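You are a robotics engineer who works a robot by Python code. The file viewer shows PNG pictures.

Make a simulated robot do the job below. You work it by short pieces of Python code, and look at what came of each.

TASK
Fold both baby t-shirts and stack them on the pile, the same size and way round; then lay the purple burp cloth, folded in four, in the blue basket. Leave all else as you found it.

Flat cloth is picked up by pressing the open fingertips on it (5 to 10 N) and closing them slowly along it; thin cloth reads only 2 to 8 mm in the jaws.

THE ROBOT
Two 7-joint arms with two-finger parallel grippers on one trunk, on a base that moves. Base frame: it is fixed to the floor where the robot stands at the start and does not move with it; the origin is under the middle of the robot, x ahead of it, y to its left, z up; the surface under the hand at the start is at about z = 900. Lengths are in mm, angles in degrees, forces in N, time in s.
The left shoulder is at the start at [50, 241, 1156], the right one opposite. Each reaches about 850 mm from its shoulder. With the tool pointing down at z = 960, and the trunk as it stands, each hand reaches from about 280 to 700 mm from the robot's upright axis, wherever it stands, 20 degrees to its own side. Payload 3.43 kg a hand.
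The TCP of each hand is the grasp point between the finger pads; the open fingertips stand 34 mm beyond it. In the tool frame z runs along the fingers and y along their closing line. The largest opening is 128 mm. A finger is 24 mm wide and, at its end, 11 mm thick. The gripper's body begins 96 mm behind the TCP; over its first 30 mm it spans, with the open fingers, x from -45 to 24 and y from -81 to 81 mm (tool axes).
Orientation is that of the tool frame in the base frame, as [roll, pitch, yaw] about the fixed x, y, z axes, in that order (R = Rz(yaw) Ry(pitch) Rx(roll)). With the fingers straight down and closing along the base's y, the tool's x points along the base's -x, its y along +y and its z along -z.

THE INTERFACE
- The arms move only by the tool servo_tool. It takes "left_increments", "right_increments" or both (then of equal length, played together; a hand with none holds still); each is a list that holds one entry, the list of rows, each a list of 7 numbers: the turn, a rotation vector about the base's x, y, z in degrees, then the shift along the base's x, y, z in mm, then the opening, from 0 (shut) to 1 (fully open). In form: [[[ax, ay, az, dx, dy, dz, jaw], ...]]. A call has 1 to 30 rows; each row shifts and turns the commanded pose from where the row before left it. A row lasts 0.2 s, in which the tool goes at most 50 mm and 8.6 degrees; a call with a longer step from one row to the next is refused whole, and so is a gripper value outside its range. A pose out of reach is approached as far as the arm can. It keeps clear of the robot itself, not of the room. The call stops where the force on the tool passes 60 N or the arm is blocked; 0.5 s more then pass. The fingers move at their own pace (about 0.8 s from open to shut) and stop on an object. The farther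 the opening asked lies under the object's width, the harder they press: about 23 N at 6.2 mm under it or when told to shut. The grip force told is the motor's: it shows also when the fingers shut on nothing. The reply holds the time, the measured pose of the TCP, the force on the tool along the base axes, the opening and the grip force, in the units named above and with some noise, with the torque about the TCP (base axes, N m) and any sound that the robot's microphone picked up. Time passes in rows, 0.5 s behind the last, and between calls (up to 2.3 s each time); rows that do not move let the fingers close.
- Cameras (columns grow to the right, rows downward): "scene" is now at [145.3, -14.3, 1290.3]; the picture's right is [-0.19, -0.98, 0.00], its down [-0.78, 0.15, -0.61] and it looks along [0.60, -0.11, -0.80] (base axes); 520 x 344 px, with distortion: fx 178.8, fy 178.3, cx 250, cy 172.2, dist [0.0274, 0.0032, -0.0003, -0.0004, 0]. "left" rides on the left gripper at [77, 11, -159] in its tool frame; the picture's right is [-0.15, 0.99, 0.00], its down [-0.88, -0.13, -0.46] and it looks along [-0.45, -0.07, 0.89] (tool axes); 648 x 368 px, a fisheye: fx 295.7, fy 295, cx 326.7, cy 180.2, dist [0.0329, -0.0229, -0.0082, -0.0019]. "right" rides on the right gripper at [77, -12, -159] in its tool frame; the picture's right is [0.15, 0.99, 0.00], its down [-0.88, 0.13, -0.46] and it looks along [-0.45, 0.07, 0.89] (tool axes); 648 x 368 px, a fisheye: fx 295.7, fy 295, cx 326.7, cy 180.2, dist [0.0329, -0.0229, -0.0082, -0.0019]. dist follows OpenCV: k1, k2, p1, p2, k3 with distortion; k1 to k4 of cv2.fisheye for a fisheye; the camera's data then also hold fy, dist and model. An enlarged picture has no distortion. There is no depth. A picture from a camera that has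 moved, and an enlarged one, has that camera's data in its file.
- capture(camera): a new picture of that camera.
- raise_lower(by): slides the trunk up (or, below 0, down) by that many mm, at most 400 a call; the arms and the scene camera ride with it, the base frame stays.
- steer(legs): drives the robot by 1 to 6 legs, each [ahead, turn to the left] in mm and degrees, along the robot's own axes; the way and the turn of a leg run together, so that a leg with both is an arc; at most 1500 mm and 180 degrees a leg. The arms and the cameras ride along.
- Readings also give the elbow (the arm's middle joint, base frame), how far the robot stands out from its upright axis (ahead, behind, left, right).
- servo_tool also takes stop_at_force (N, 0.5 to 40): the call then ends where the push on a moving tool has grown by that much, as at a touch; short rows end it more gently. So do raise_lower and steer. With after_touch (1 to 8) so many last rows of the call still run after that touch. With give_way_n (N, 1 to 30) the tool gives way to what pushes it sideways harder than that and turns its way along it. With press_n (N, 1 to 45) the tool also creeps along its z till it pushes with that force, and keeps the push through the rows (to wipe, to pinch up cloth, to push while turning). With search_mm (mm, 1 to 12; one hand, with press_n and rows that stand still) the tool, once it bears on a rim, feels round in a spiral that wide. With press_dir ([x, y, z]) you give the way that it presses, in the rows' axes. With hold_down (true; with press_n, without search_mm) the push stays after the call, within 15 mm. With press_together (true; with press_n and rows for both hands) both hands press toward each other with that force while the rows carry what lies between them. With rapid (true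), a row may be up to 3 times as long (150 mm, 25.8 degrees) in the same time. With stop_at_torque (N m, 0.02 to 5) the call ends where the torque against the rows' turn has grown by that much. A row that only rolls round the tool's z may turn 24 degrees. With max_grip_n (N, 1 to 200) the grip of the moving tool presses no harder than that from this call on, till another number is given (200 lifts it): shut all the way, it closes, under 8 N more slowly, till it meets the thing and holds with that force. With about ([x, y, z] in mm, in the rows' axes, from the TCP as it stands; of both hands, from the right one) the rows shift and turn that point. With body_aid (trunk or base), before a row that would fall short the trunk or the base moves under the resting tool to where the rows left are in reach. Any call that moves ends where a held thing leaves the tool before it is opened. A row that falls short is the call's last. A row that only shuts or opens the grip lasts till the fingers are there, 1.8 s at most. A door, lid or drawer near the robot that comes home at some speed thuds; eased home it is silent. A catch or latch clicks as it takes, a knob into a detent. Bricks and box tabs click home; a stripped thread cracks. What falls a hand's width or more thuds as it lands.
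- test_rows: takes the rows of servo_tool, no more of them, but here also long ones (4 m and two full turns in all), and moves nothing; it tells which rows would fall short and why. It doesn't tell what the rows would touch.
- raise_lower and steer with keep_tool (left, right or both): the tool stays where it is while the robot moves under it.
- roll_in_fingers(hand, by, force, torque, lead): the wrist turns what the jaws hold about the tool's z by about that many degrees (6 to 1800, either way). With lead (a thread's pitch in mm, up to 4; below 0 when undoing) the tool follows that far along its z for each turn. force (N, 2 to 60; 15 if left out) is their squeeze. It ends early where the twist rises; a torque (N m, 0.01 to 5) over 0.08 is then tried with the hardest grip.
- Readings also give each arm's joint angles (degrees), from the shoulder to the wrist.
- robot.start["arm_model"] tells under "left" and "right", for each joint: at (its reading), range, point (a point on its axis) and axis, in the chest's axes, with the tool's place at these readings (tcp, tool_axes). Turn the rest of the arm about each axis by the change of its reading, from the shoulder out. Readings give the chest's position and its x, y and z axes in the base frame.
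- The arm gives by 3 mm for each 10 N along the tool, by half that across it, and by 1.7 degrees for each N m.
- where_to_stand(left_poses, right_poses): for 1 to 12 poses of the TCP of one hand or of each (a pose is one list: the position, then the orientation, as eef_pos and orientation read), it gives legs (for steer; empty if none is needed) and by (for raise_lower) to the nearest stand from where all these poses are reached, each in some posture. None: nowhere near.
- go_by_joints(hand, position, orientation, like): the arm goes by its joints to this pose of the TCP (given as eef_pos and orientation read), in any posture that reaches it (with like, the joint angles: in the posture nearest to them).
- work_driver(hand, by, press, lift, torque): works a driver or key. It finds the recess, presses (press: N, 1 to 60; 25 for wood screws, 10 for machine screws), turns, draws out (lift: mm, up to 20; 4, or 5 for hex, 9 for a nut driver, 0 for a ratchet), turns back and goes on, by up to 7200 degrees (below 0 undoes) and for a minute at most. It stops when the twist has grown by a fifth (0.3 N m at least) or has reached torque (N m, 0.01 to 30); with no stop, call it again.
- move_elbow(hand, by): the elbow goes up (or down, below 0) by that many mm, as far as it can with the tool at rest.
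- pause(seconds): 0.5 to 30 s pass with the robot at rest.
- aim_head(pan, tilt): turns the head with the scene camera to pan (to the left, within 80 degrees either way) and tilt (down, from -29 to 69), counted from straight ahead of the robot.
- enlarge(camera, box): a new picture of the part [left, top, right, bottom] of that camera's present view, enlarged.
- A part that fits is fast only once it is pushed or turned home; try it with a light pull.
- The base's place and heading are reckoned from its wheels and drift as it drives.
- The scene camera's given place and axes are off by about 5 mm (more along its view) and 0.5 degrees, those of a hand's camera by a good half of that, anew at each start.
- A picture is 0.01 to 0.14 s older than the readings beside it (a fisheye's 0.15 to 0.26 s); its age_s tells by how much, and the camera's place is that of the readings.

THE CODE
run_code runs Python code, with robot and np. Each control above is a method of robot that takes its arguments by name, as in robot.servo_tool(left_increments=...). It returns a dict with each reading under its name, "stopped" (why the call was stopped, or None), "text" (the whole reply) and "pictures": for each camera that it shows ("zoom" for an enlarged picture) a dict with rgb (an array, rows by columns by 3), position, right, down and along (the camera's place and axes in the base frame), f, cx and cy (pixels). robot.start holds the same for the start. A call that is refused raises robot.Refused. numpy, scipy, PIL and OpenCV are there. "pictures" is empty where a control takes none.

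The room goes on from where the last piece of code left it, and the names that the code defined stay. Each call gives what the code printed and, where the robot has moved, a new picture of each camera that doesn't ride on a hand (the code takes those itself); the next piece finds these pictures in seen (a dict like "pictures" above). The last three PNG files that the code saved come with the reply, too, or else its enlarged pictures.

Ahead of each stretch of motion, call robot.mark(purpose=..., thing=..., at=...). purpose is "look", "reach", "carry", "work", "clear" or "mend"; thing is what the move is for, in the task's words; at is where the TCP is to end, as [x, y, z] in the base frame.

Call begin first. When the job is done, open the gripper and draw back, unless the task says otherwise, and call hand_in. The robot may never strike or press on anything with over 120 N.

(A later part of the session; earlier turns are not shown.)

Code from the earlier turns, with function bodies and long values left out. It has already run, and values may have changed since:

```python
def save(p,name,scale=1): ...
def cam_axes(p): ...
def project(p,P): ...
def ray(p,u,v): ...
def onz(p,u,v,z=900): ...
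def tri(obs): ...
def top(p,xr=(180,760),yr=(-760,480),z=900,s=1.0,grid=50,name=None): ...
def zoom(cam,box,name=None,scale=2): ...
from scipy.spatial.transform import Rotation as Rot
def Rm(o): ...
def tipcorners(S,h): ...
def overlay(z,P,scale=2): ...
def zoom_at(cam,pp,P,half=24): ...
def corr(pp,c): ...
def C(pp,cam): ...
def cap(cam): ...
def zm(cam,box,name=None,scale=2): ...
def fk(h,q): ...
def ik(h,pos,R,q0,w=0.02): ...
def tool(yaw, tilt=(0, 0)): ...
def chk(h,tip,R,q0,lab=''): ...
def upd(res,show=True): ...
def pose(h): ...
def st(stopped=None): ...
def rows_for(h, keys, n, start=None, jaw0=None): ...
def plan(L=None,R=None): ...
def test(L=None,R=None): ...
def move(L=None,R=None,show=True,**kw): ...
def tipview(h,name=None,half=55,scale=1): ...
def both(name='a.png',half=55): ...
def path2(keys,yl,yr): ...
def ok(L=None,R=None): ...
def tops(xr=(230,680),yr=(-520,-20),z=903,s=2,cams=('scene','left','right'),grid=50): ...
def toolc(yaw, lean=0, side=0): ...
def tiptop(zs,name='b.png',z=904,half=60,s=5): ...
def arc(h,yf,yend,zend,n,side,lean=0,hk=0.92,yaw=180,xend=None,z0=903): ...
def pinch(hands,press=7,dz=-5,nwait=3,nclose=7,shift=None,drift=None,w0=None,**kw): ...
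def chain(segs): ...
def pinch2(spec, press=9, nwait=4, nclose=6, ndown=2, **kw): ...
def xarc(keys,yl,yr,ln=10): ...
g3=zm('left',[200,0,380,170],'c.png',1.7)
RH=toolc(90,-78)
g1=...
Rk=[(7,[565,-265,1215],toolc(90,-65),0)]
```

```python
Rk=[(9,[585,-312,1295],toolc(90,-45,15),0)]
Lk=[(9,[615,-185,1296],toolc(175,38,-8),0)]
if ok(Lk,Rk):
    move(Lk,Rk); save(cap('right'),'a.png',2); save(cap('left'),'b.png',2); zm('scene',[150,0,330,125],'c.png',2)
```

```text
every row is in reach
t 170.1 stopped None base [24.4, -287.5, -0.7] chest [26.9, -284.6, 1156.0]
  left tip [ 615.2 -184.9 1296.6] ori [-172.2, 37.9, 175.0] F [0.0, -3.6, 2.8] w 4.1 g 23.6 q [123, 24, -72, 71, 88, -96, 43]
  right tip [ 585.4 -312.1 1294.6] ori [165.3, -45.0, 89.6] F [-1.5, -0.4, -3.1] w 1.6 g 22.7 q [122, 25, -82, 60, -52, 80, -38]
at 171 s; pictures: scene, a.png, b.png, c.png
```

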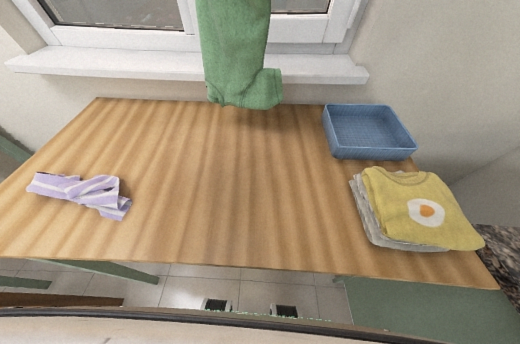

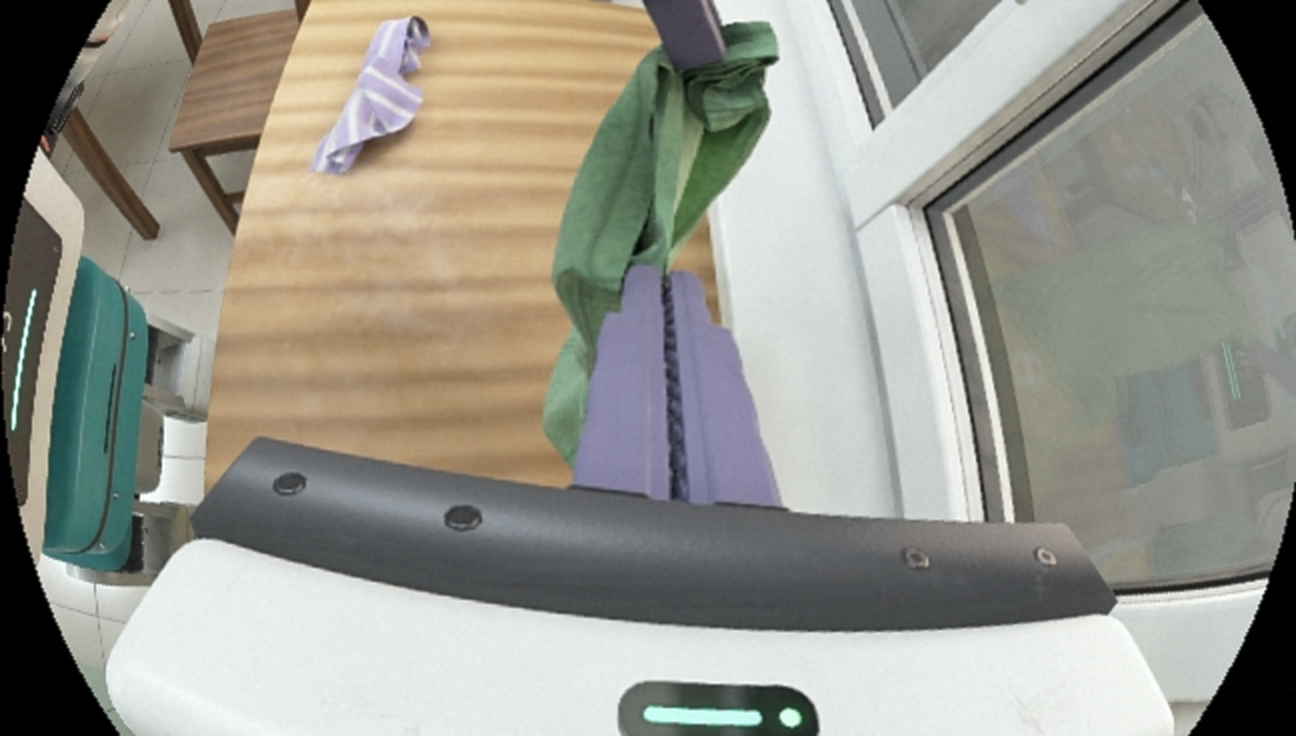

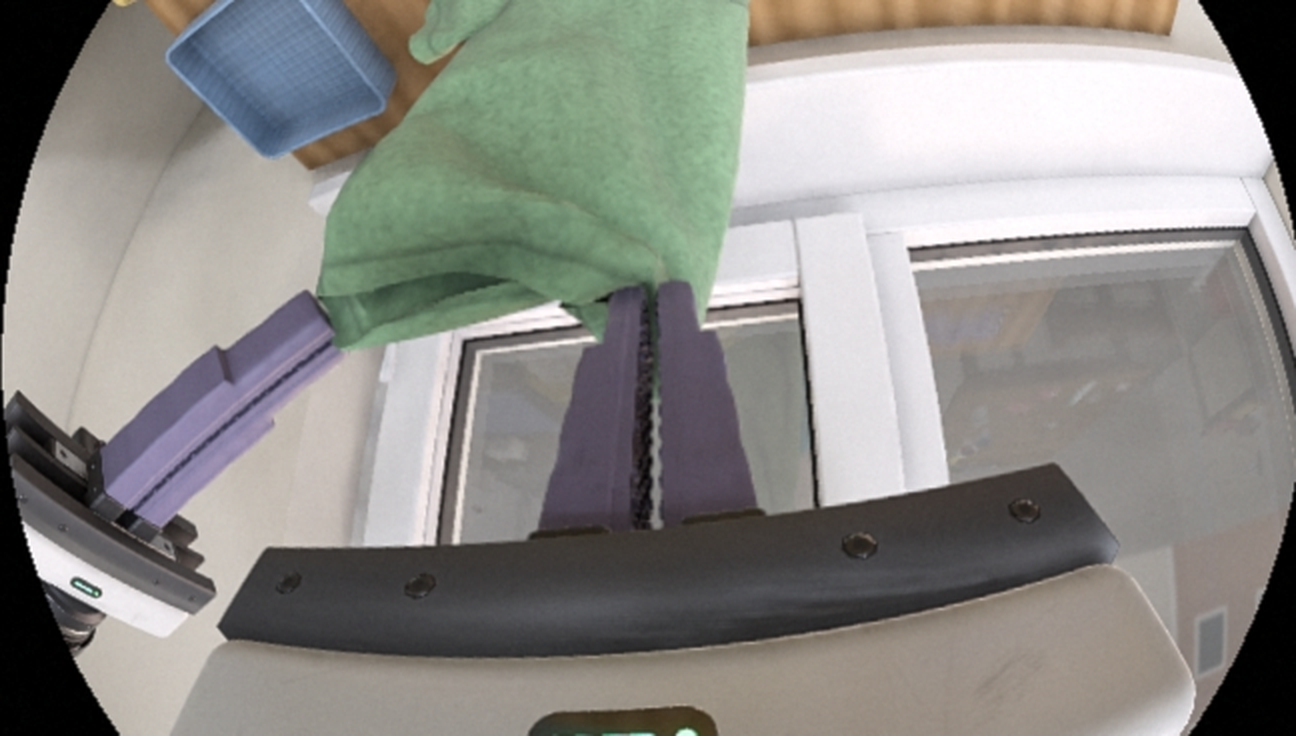

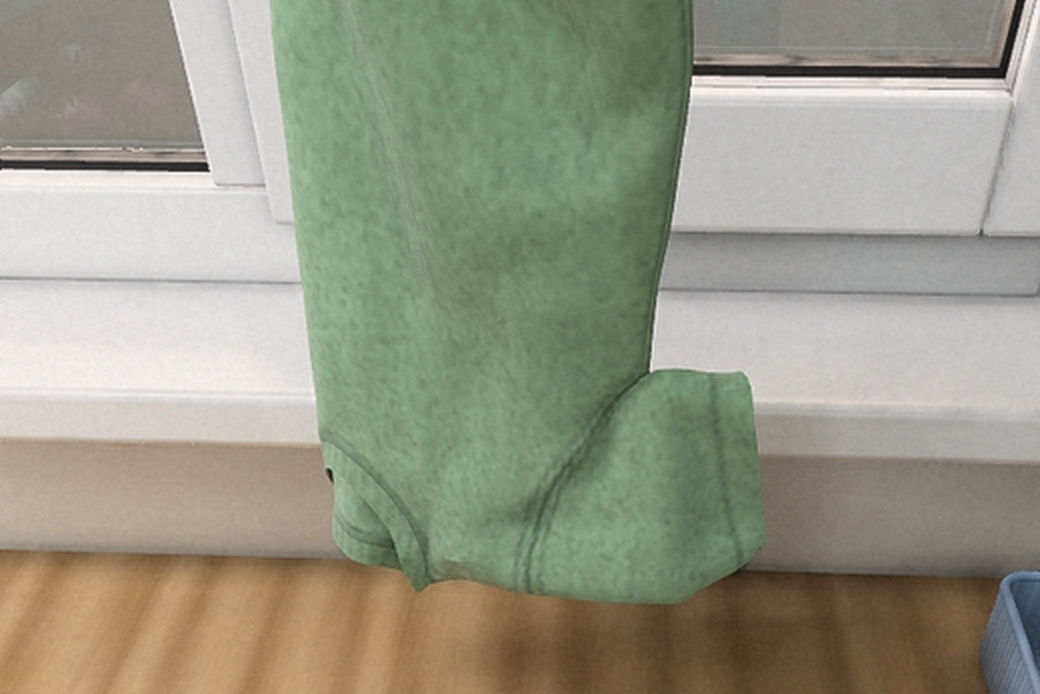

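```python
g2=zm('right',[320,0,410,90],'a.png',1.7); g3=zm('left',[250,110,370,200],'b.png',1.5)
```

```text
at 171 s; pictures: a.png, b.png
```

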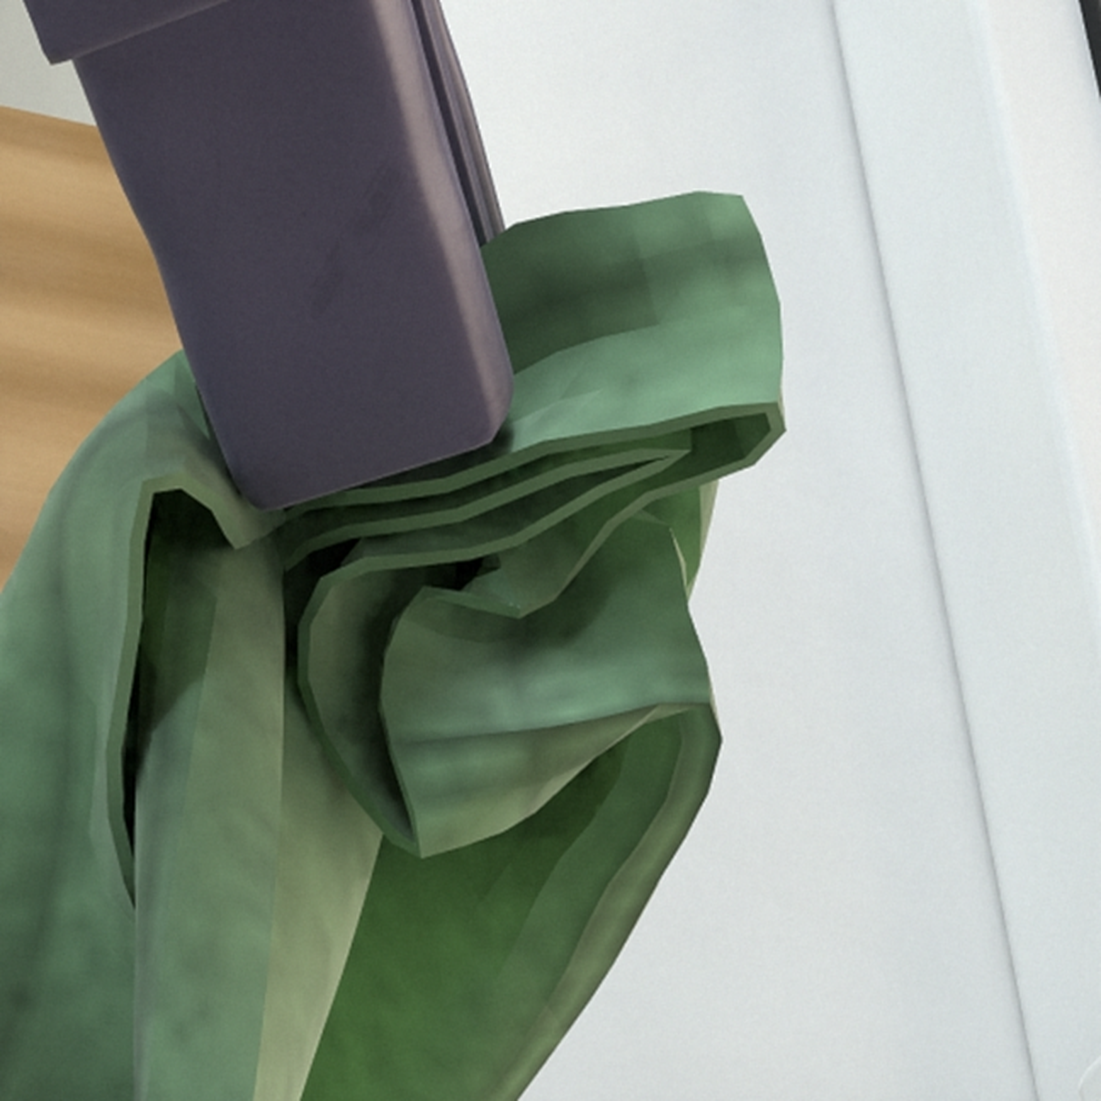

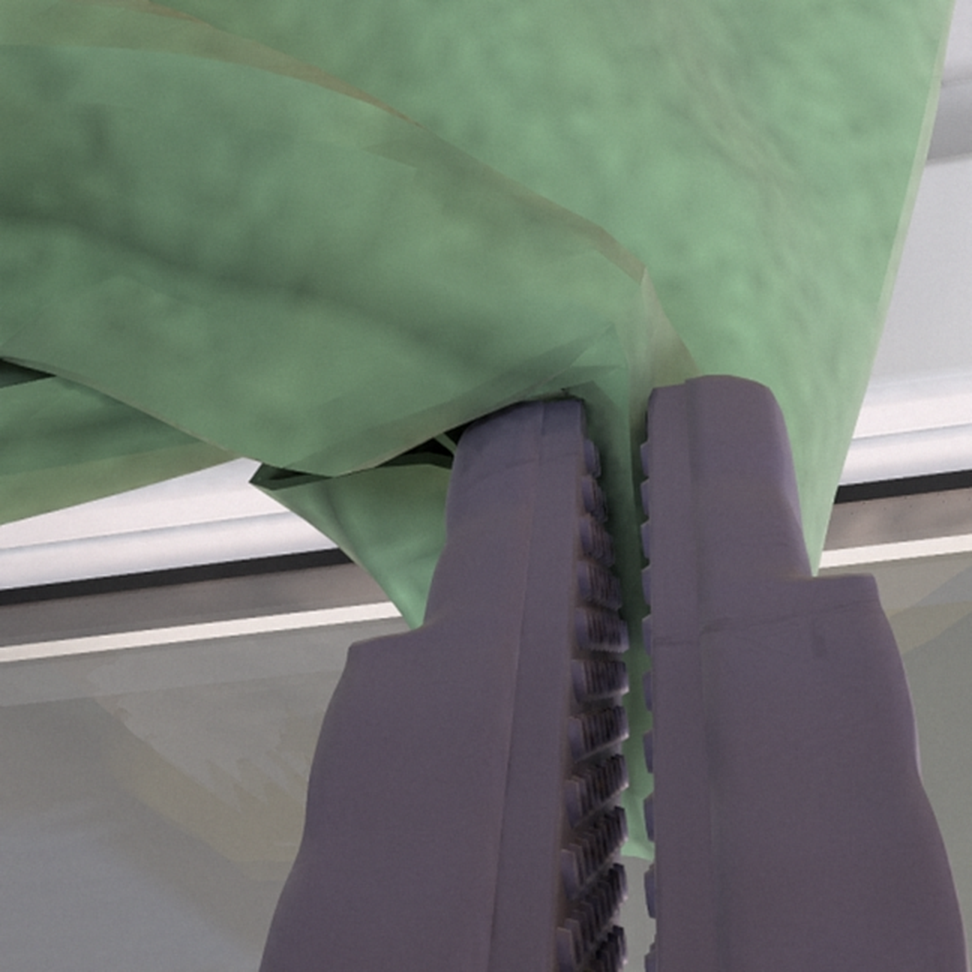

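```python
print('S2 corner',tri([(g2,420/1.7,855/1.7),(g3,250/1.5,482/1.5)]))
GA=g2
for uv in[(425,588),(715,705),(310,620)]:
    r_=ray(g2,uv[0]/1.7,uv[1]/1.7); print(uv,[(g2['position']+r_*(y-g2['position'][1])/r_[1]).round(0) for y in(-215,-200,-185)])
def roll(R,axis,deg): return Rot.from_rotvec(np.radians(deg)*np.array(axis,float)).as_matrix()@R
```

```text
S2 corner (array([ 619.73, -226.59, 1285.47]), [0.40368992536768966, 0.4036899253677652])
(425, 588) [array([ 614., -215., 1303.]), array([ 622., -200., 1288.]), array([ 630., -185., 1274.])]
(715, 705) [array([ 646., -215., 1295.]), array([ 656., -200., 1280.]), array([ 667., -185., 1264.])]
(310, 620) [array([ 606., -215., 1298.]), array([ 613., -200., 1283.]), array([ 620., -185., 1267.])]
at 171 s; pictures: none, as the robot has not moved
```

```python
def frame(z,x):
    z=np.array(z,float); z/=np.linalg.norm(z); x=np.array(x,float); x-=z*(x@z); x/=np.linalg.norm(x); return np.c_[x,np.cross(z,x),z]
RT=frame([0.42,0.91,0],[-0.91,0.42,0])
pr,Rr=pose('right')
chain([{'right':([602,-275,1285],RT)},{'right':([629,-211,1286],RT)}])
Rk=[(3,pr+[0,-3,0],None,24),(20,[602,-272,1285],RT,26)]
if ok(None,Rk):
    robot.mark(purpose='reach',thing='green baby t-shirt',at=[615,-242,1286])
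    move(None,Rk); Rc=cap('right'); c=project(Rc,[622,-222,1285]); save(Rc,'a.png',2)
    g2=zm('right',[c[0]-55,c[1]-55,c[0]+55,c[1]+55],'b.png',1.5); g3=zm('left',[250,110,370,200],'c.png',1.5)
```

```text
every row is in reach
every row is in reach
t 175.5 stopped None base [24.4, -287.4, -0.7] chest [27.1, -284.6, 1156.8]
  left tip [ 615.4 -185.  1296.2] ori [-172.4, 37.9, 174.9] F [-2.6, -3.0, 1.9] w 4.1 g 23.1 q [123, 24, -72, 71, 88, -96, 43]
  right tip [ 601.4 -272.9 1285.3] ori [90.1, 0.4, 155.3] F [-0.5, -1.6, 0.3] w 24.4 g 0.0 q [87, 42, -62, 97, -64, 28, -113]
at 177 s; pictures: scene, a.png, b.png, c.png
```

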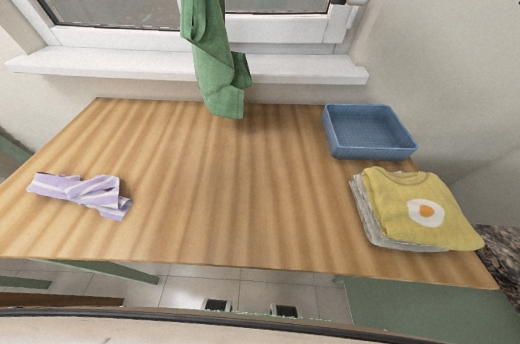

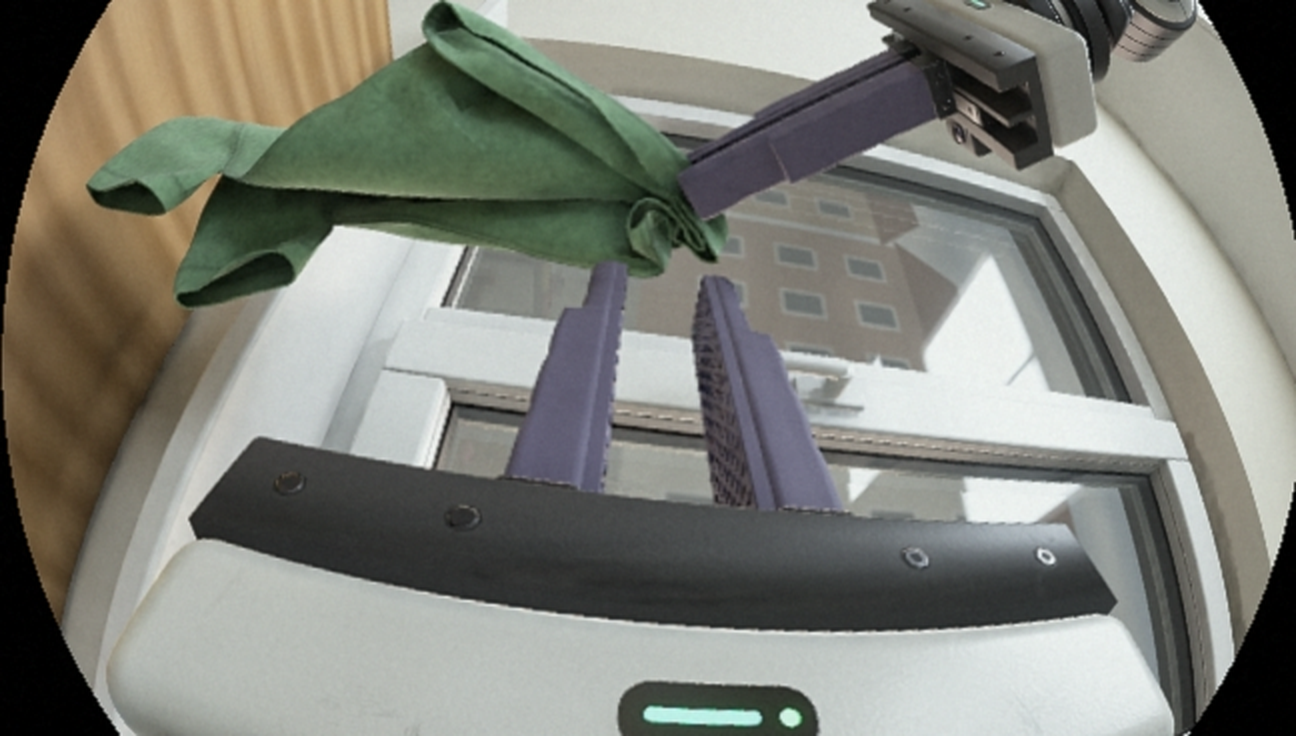

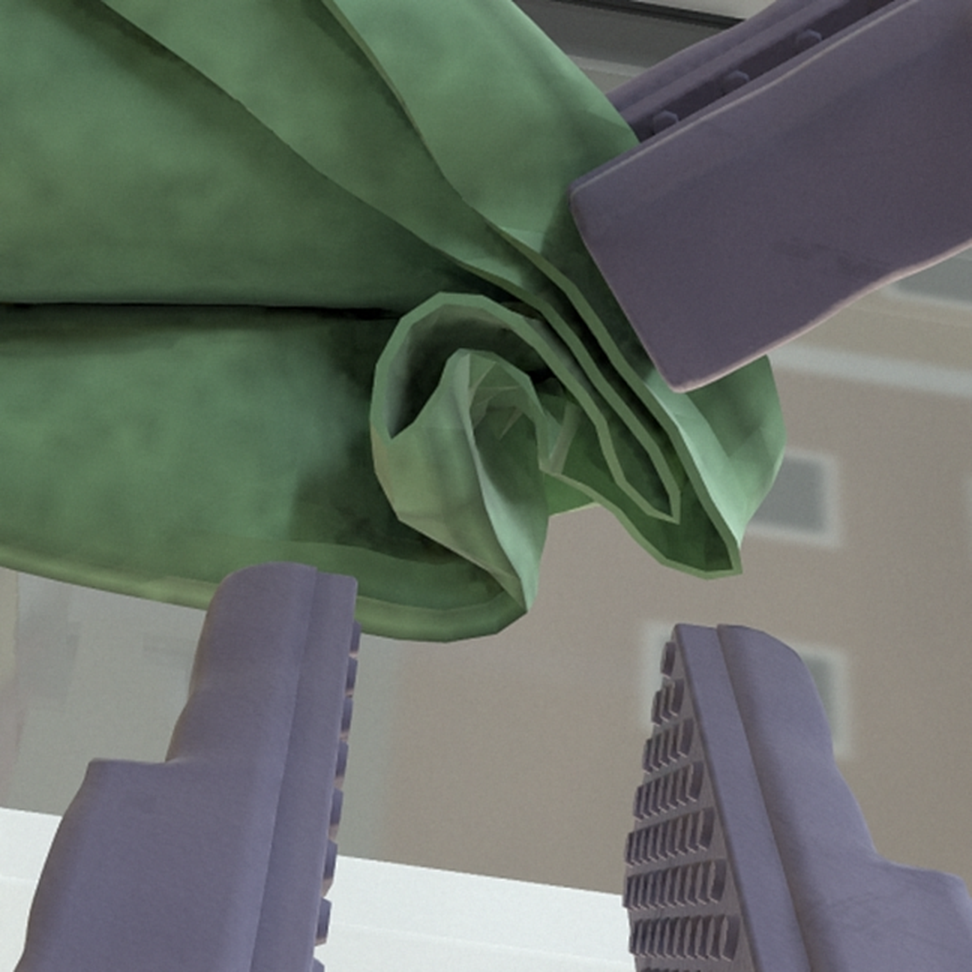

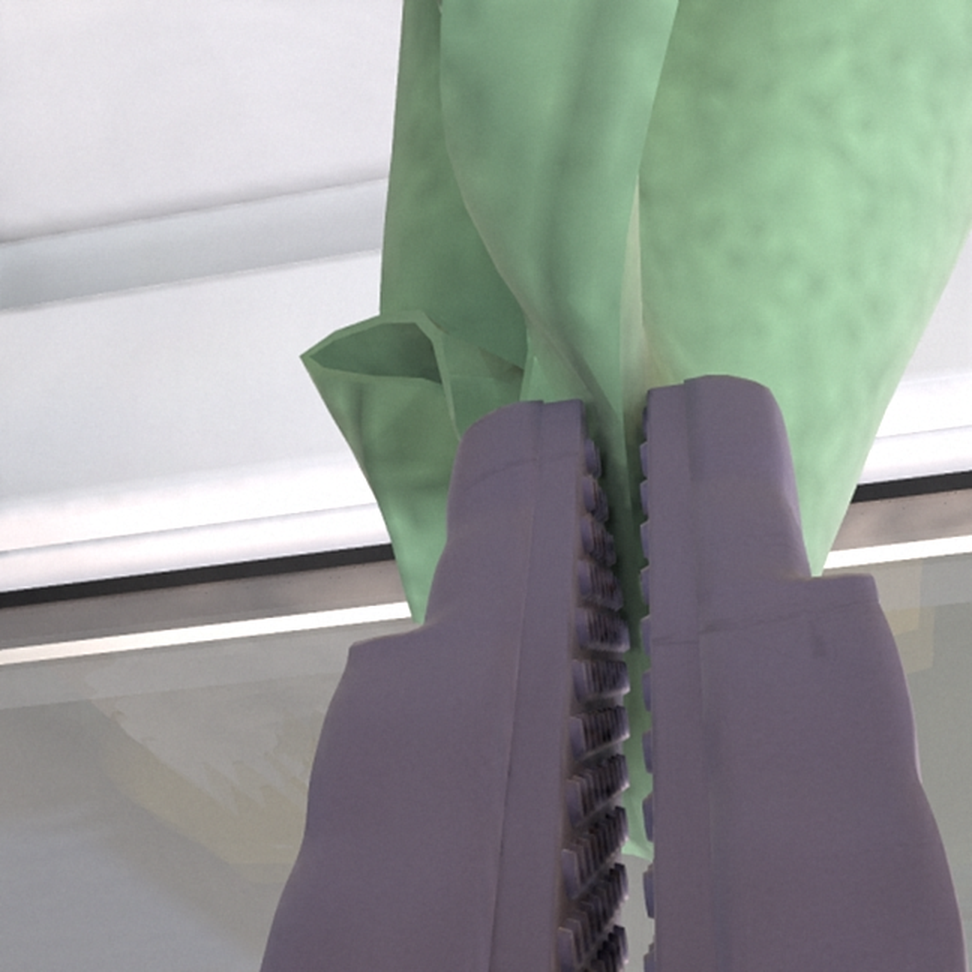

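```python
X,e=tri([(g2,393/1.5,435/1.5),(g3,301/1.5,357/1.5)]); print(X,e)
print(tri([(g2,455/1.5,352/1.5),(g3,440/1.5,382/1.5)]))
for uv in[(528,610),(440,295),(545,460),(372,420)]:
    r_=ray(g2,uv[0]/1.5,uv[1]/1.5); print(uv,[(g2['position']+r_*(y-g2['position'][1])/r_[1]).round(0) for y in(-215,-205,-195)])
```

```text
[ 616.06 -219.59 1274.27] [0.2900568628372981, 0.2900568628368938]
(array([ 616.04, -204.78, 1279.59]), [0.2697349707993805, 0.26973497079936687])
(528, 610) [array([ 641., -215., 1292.]), array([ 650., -205., 1293.]), array([ 660., -195., 1294.])]
(440, 295) [array([ 602., -215., 1277.]), array([ 609., -205., 1277.]), array([ 616., -195., 1277.])]
(545, 460) [array([ 620., -215., 1290.]), array([ 628., -205., 1291.]), array([ 636., -195., 1292.])]
(372, 420) [array([ 618., -215., 1272.]), array([ 626., -205., 1272.]), array([ 634., -195., 1272.])]
at 177 s; pictures: none, as the robot has not moved
```

```python
Rk=[(4,[614,-236,1279],RT,28),(8,[624,-208,1279],RT,28)]
if ok(None,Rk):
    move(None,Rk,show=False); tipview('right','a.png',half=50,scale=1.3)
```

```text
every row is in reach
at 181 s; pictures: scene, a.png
```

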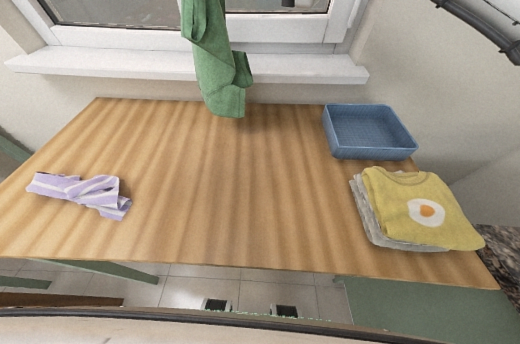

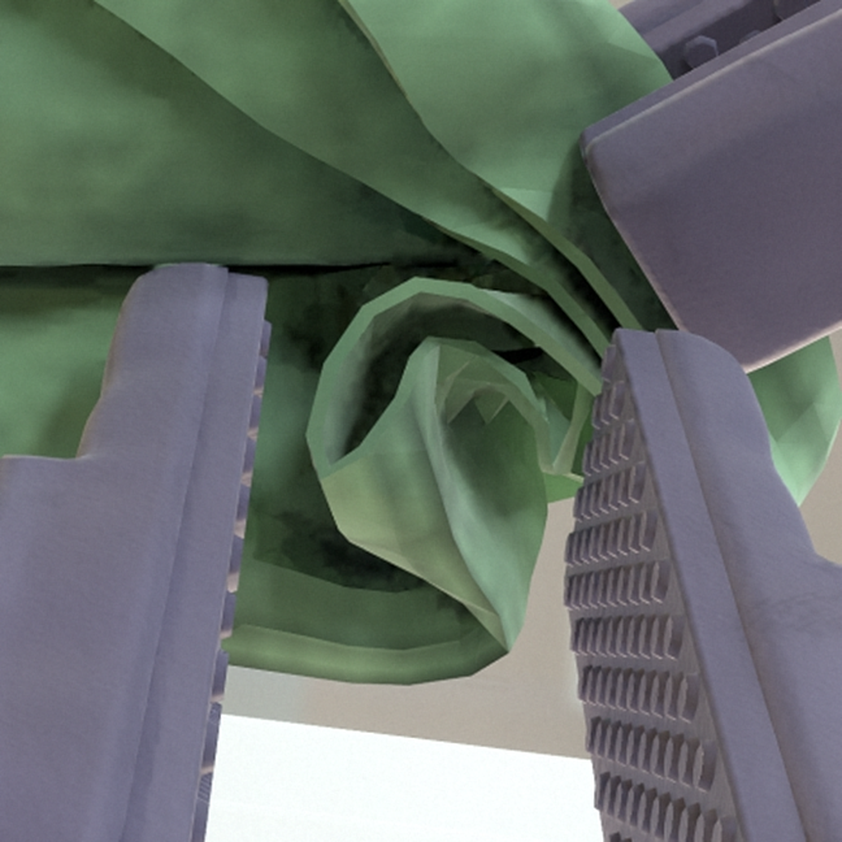

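```python
move(None,[(3,None,None,12),(4,None,None,0),(6,None,None,0)]); tipview('right','a.png',half=50,scale=1.3)
```

```text
t 187.9 stopped None base [24.4, -287.4, -0.7] chest [27.0, -284.5, 1155.8]
  left tip [ 615.3 -184.9 1296.1] ori [-171.9, 37.9, 175.2] F [-0.5, -2.9, 0.4] w 4.1 g 22.8 q [123, 24, -72, 71, 88, -96, 43]
  right tip [ 623.9 -207.6 1278.9] ori [90.0, -0.2, 155.3] F [0.0, -3.4, -1.8] w 3.0 g 3.6 q [91, 32, -69, 90, -68, 23, -109]
at 188 s; pictures: scene, a.png
```

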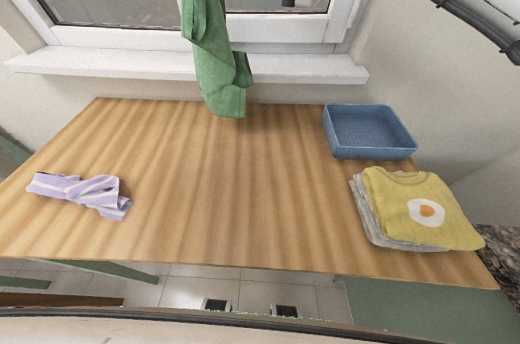

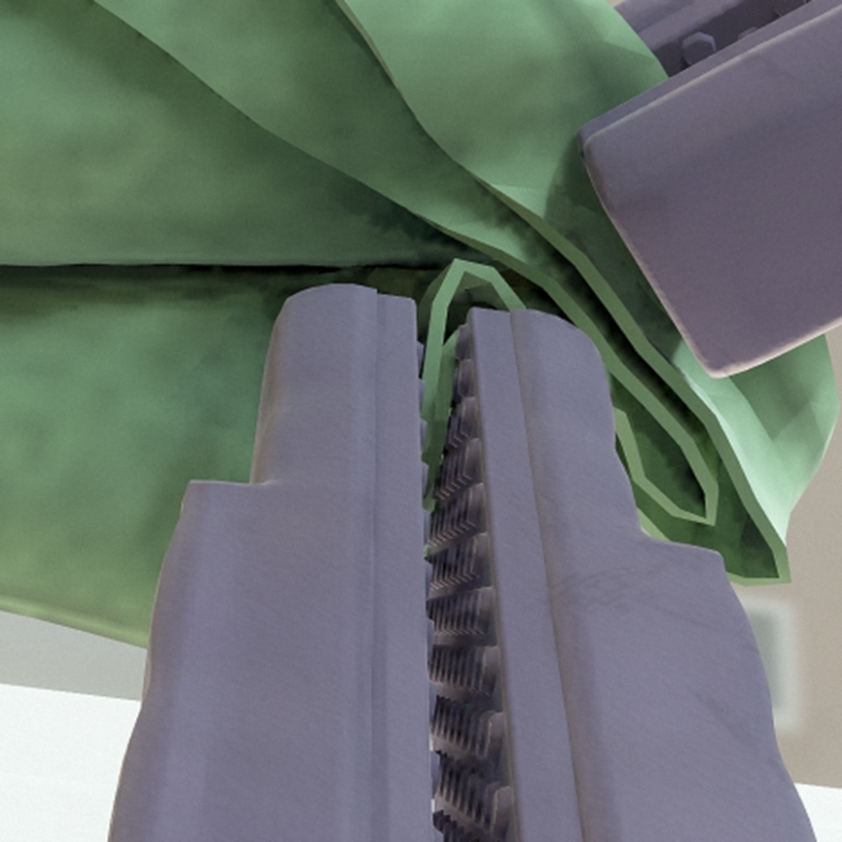

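```python
pl,Rl=pose('left'); pr,Rr=pose('right')
RU=toolc(90,-58,12); LH=toolc(90,72,5)
Lk=[(2,pl+[0,0.5,0.5],None,0),(5,pl+[-3,4,5],None,22),(9,pl+[-25,50,25],None,36),(26,[590,-90,1170],LH,40)]
Rk=[(6,pr+[0,-1,0],None,0),(9,pr+[-3,-25,15],None,0),(24,[600,-275,1365],RU,0),(26,None,None,0)]
if ok(Lk,Rk):
    robot.mark(purpose='reach',thing='green baby t-shirt',at=[590,-60,1180])
    move(Lk,Rk); save(cap('left'),'a.png',2); save(cap('right'),'b.png',2); g1=zm('scene',[170,0,350,130],'c.png',2)
```

```text
every row is in reach
t 193.7 stopped None base [24.3, -287.4, -0.7] chest [26.9, -284.5, 1155.9]
  left tip [ 589.8  -90.7 1170. ] ori [173.7, 72.0, 88.7] F [-1.6, -2.2, 3.3] w 39.3 g 0.1 q [78, 50, -46, 65, 134, -88, -63]
  right tip [ 599.9 -274.4 1365.4] ori [167.6, -57.8, 90.5] F [-0.9, -1.8, -3.1] w 3.0 g 3.8 q [123, 16, -79, 40, -44, 81, -44]
at 195 s; pictures: scene, a.png, b.png, c.png
```

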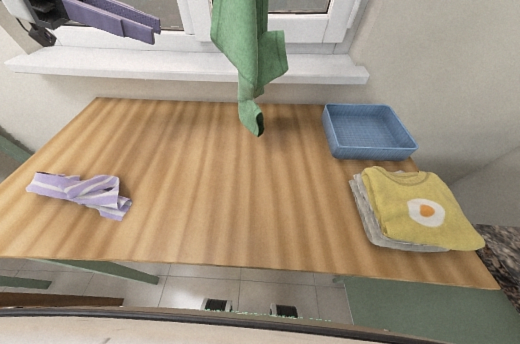

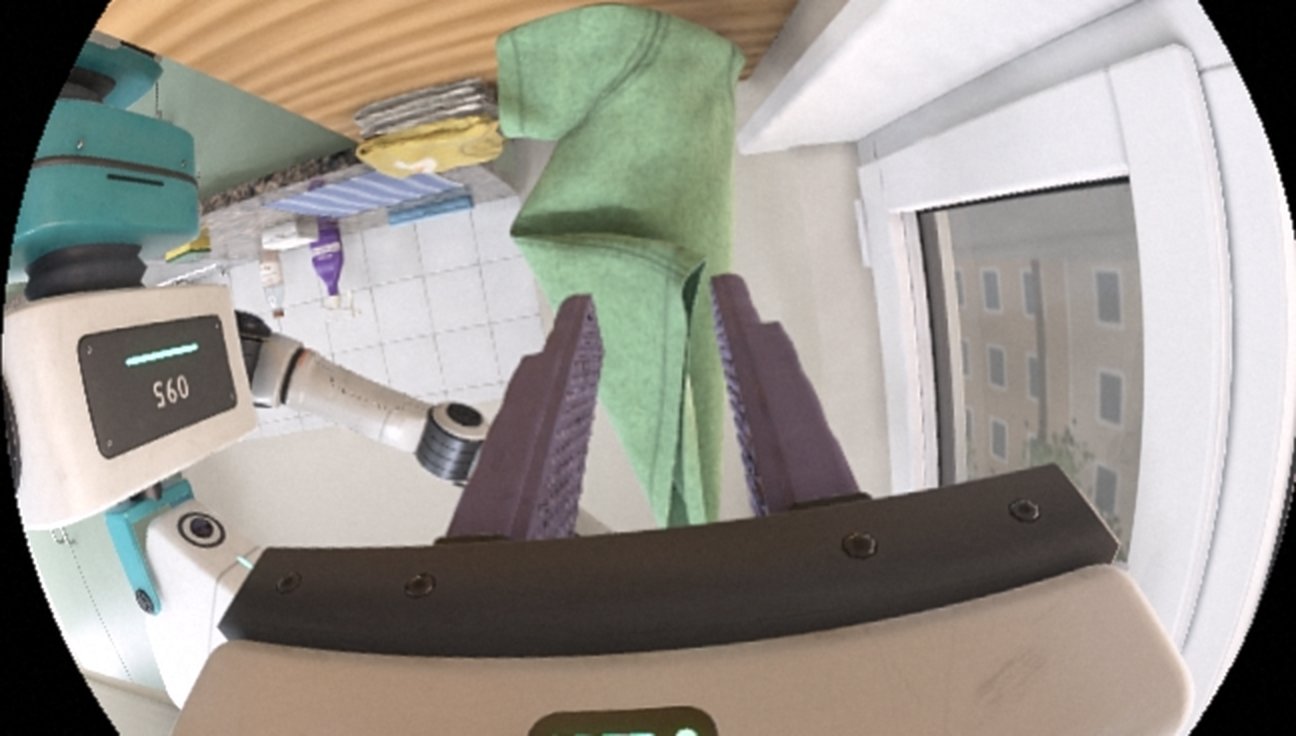

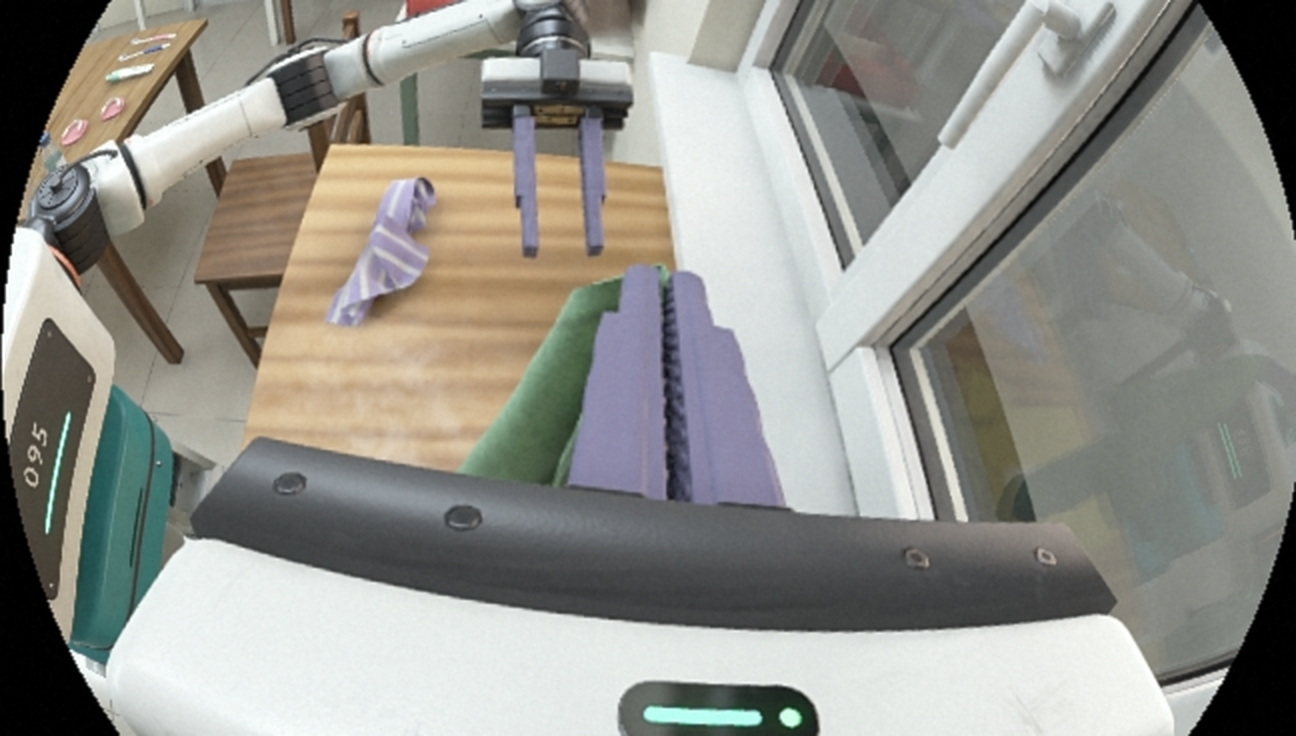

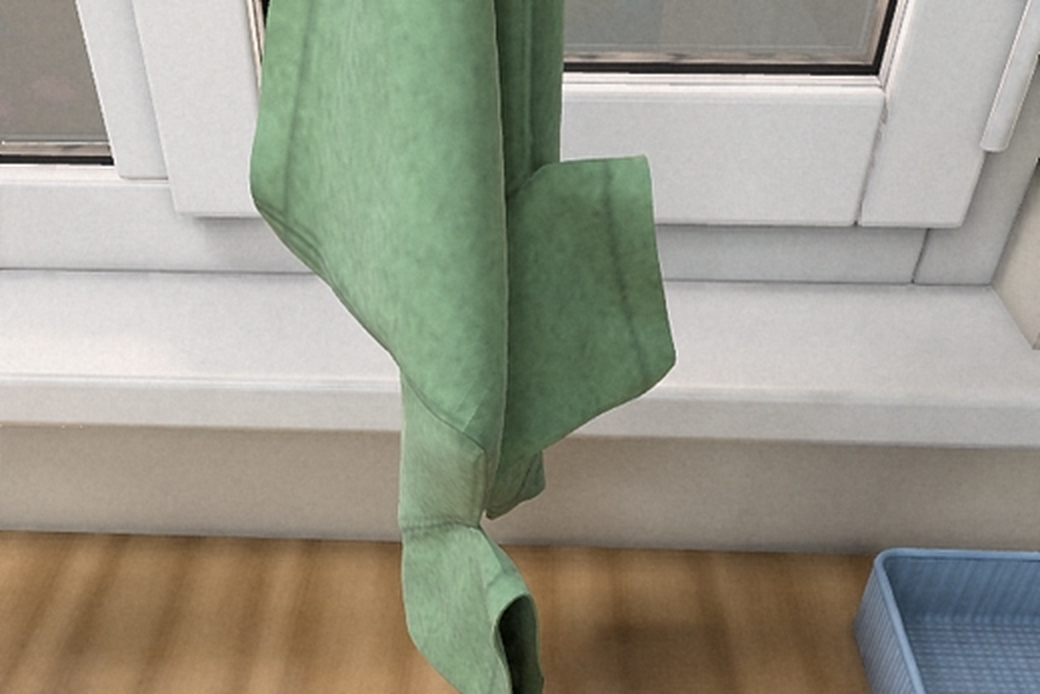

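```python
g3=zm('left',[245,95,375,200],'a.png',1.5); g1=zm('scene',[200,0,290,75],'b.png',2); st()
```

```text
t 193.7 stopped None base [24.3, -287.4, -0.7] chest [26.9, -284.5, 1155.9]
  left tip [ 589.8  -90.7 1170. ] ori [173.7, 72.0, 88.7] F [-1.6, -2.2, 3.3] w 39.3 g 0.1 q [78, 50, -46, 65, 134, -88, -63]
  right tip [ 599.9 -274.4 1365.4] ori [167.6, -57.8, 90.5] F [-0.9, -1.8, -3.1] w 3.0 g 3.8 q [123, 16, -79, 40, -44, 81, -44]
at 197 s; pictures: a.png, b.png
```

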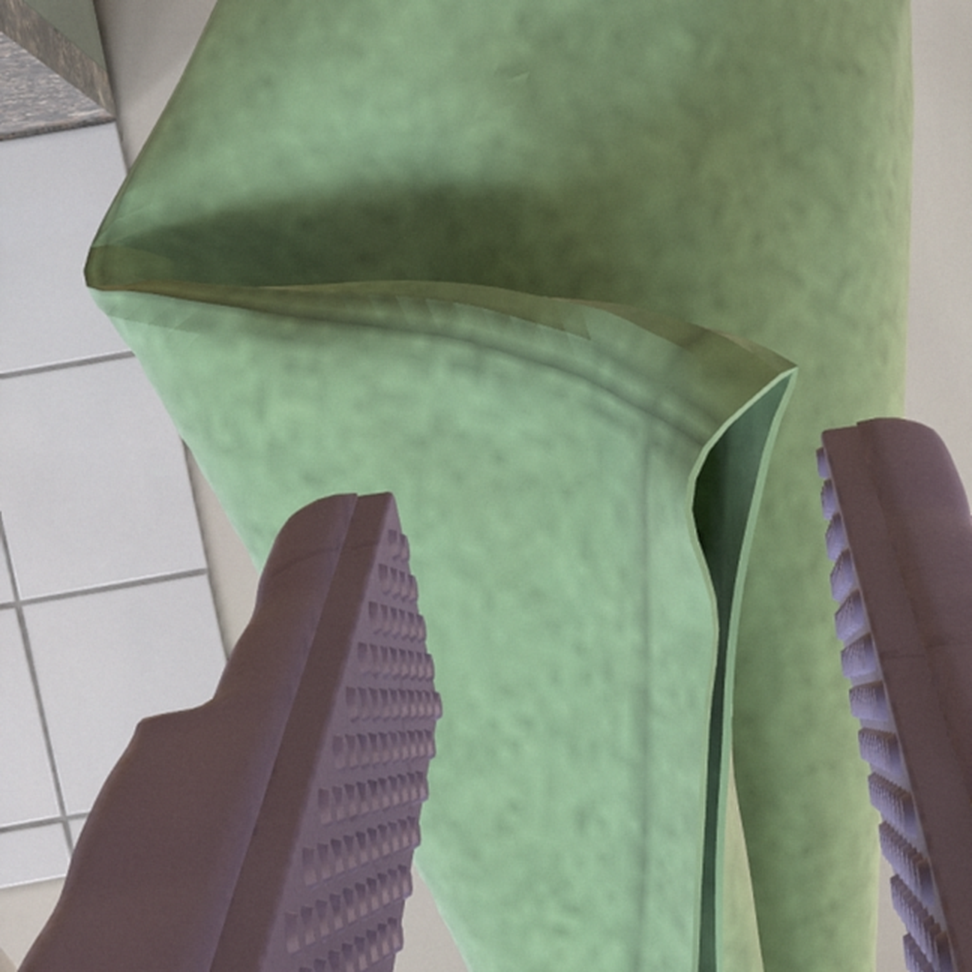

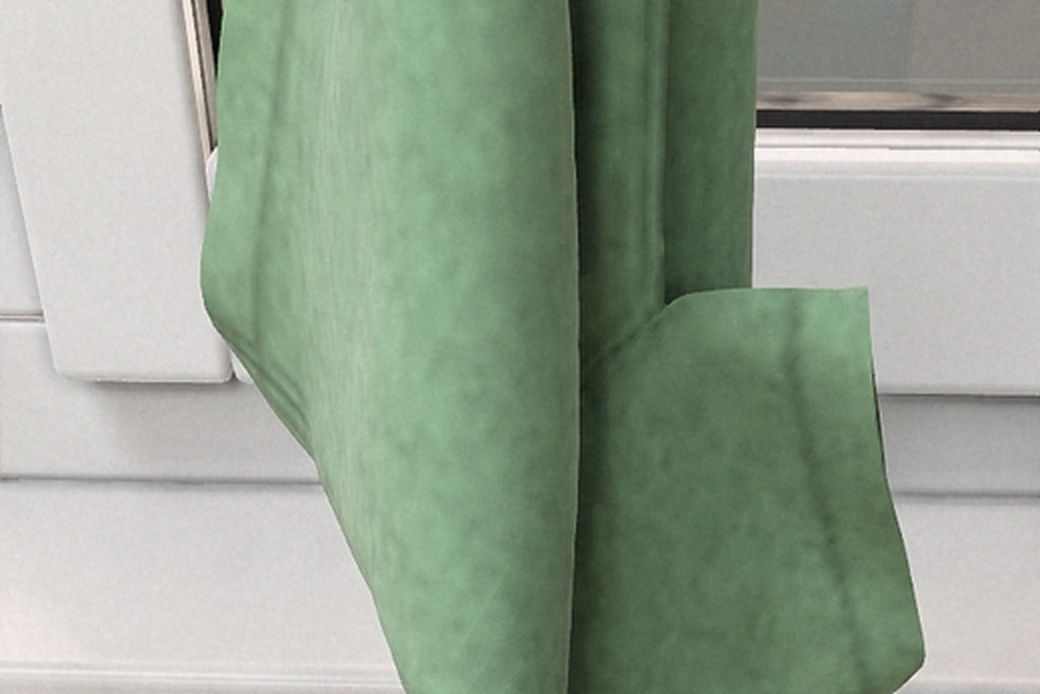

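```python
print(tri([(g1,206/2,308/2),(g3,703/1.5,447/1.5)]), tri([(g1,222/2,338/2),(g3,795/1.5,368/1.5)]), tri([(g1,218/2,175/2),(g3,716/1.5,640/1.5)]))
```

```text
(array([ 605.97, -191.19, 1164.73]), [0.1605726700800816, 0.1605726700799243]) (array([ 620.72, -190.52, 1155.6 ]), [0.1868820945777304, 0.18688209457794694]) (array([ 602.93, -197.61, 1190.33]), [2.986132593319454, 2.98613259331979])
at 197 s; pictures: none, as the robot has not moved
```

```python
LH=toolc(90,72,0)
Lk=[(6,[606,-175,1172],LH,46),(10,[606,-212,1161],LH,46)]
if ok(Lk,None):
    move(Lk,None,show=False); tipview('left','a.png',half=55,scale=1.3)
    move([(2,None,None,20),(3,None,None,0),(5,None,None,0)],None); tipview('left','b.png',half=55,scale=1.3)
```

```text
every row is in reach
t 211.2 stopped None base [24.4, -287.4, -0.7] chest [27.0, -284.5, 1156.3]
  left tip [ 606.6 -211.3 1161.1] ori [-179.8, 72.0, 90.6] F [-1.1, -1.0, 2.8] w 3.7 g 6.6 q [80, 36, -50, 64, 130, -80, -59]
  right tip [ 600.1 -274.4 1365.3] ori [167.6, -57.8, 90.5] F [-0.6, -1.9, -3.1] w 3.0 g 4.5 q [123, 16, -79, 40, -44, 81, -44]
at 211 s; pictures: scene, a.png, b.png
```

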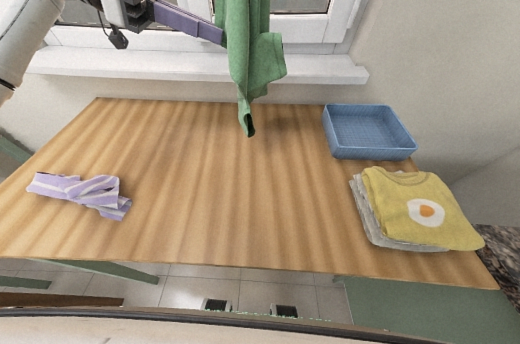

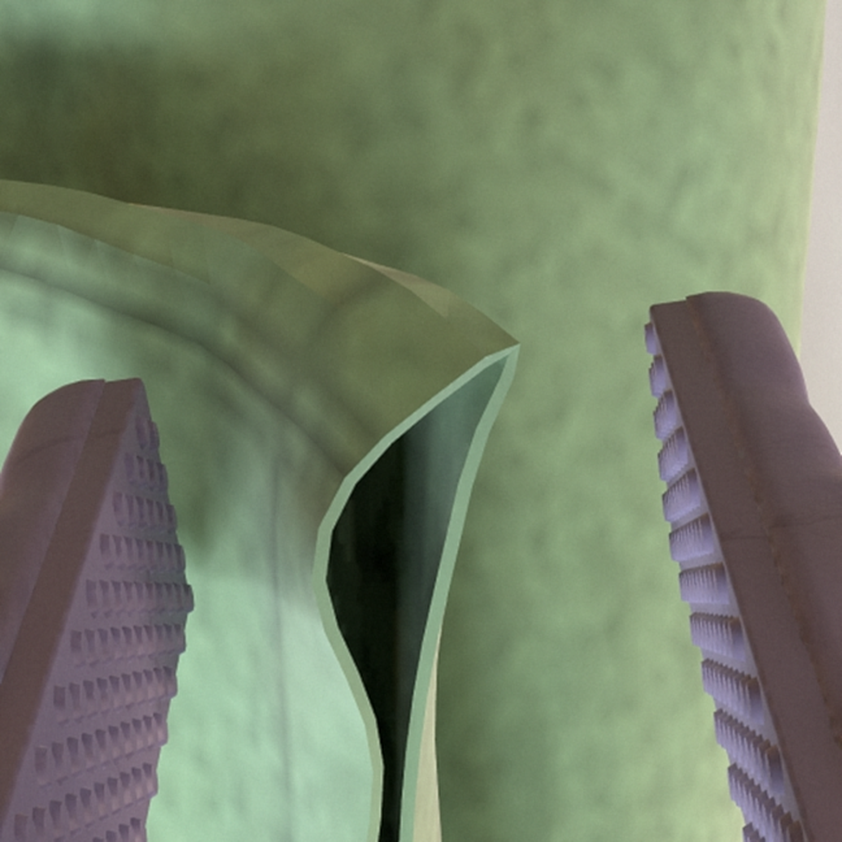

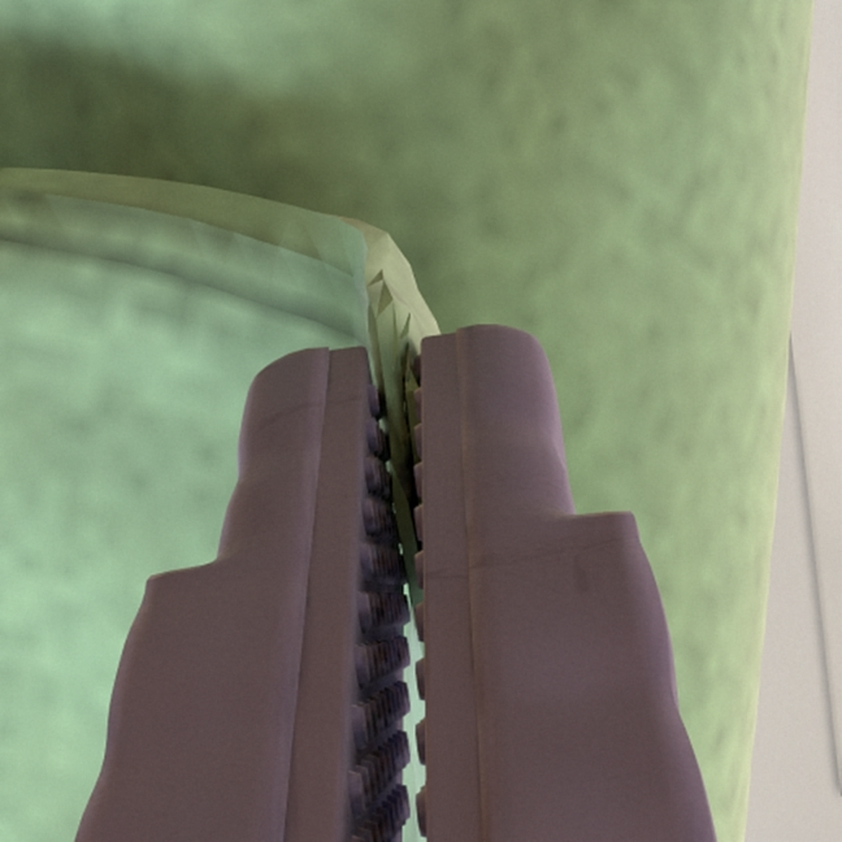

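```python
Lk=[(7,[570,-170,1235],toolc(90,58,2),0),(15,[480,-158,1290],toolc(90,42,5),0)]
Rk=[(7,[568,-340,1345],toolc(90,-55,9),0),(15,[480,-378,1290],toolc(90,-48,5),0)]
if ok(Lk,Rk):
    robot.mark(purpose='work',thing='green baby t-shirt',at=[480,-135,1315])
    move(Lk,Rk); save(cap('left'),'a.png',2); save(cap('right'),'b.png',2); save(cap('scene'),'c.png',2)
```

```text
every row is in reach
t 214.7 stopped None base [24.4, -287.5, -0.7] chest [27.1, -284.6, 1156.9]
  left tip [ 479.7 -158.4 1290.2] ori [175.7, 42.0, 90.4] F [-2.6, -0.7, 3.1] w 3.5 g 6.4 q [111, 40, -55, 75, 123, -104, -29]
  right tip [ 480.  -378.6 1290. ] ori [175.2, -48.3, 89.6] F [-1.2, -1.8, -1.8] w 3.0 g 4.3 q [122, 44, -79, 79, -41, 86, -36]
at 216 s; pictures: scene, a.png, b.png, c.png
```

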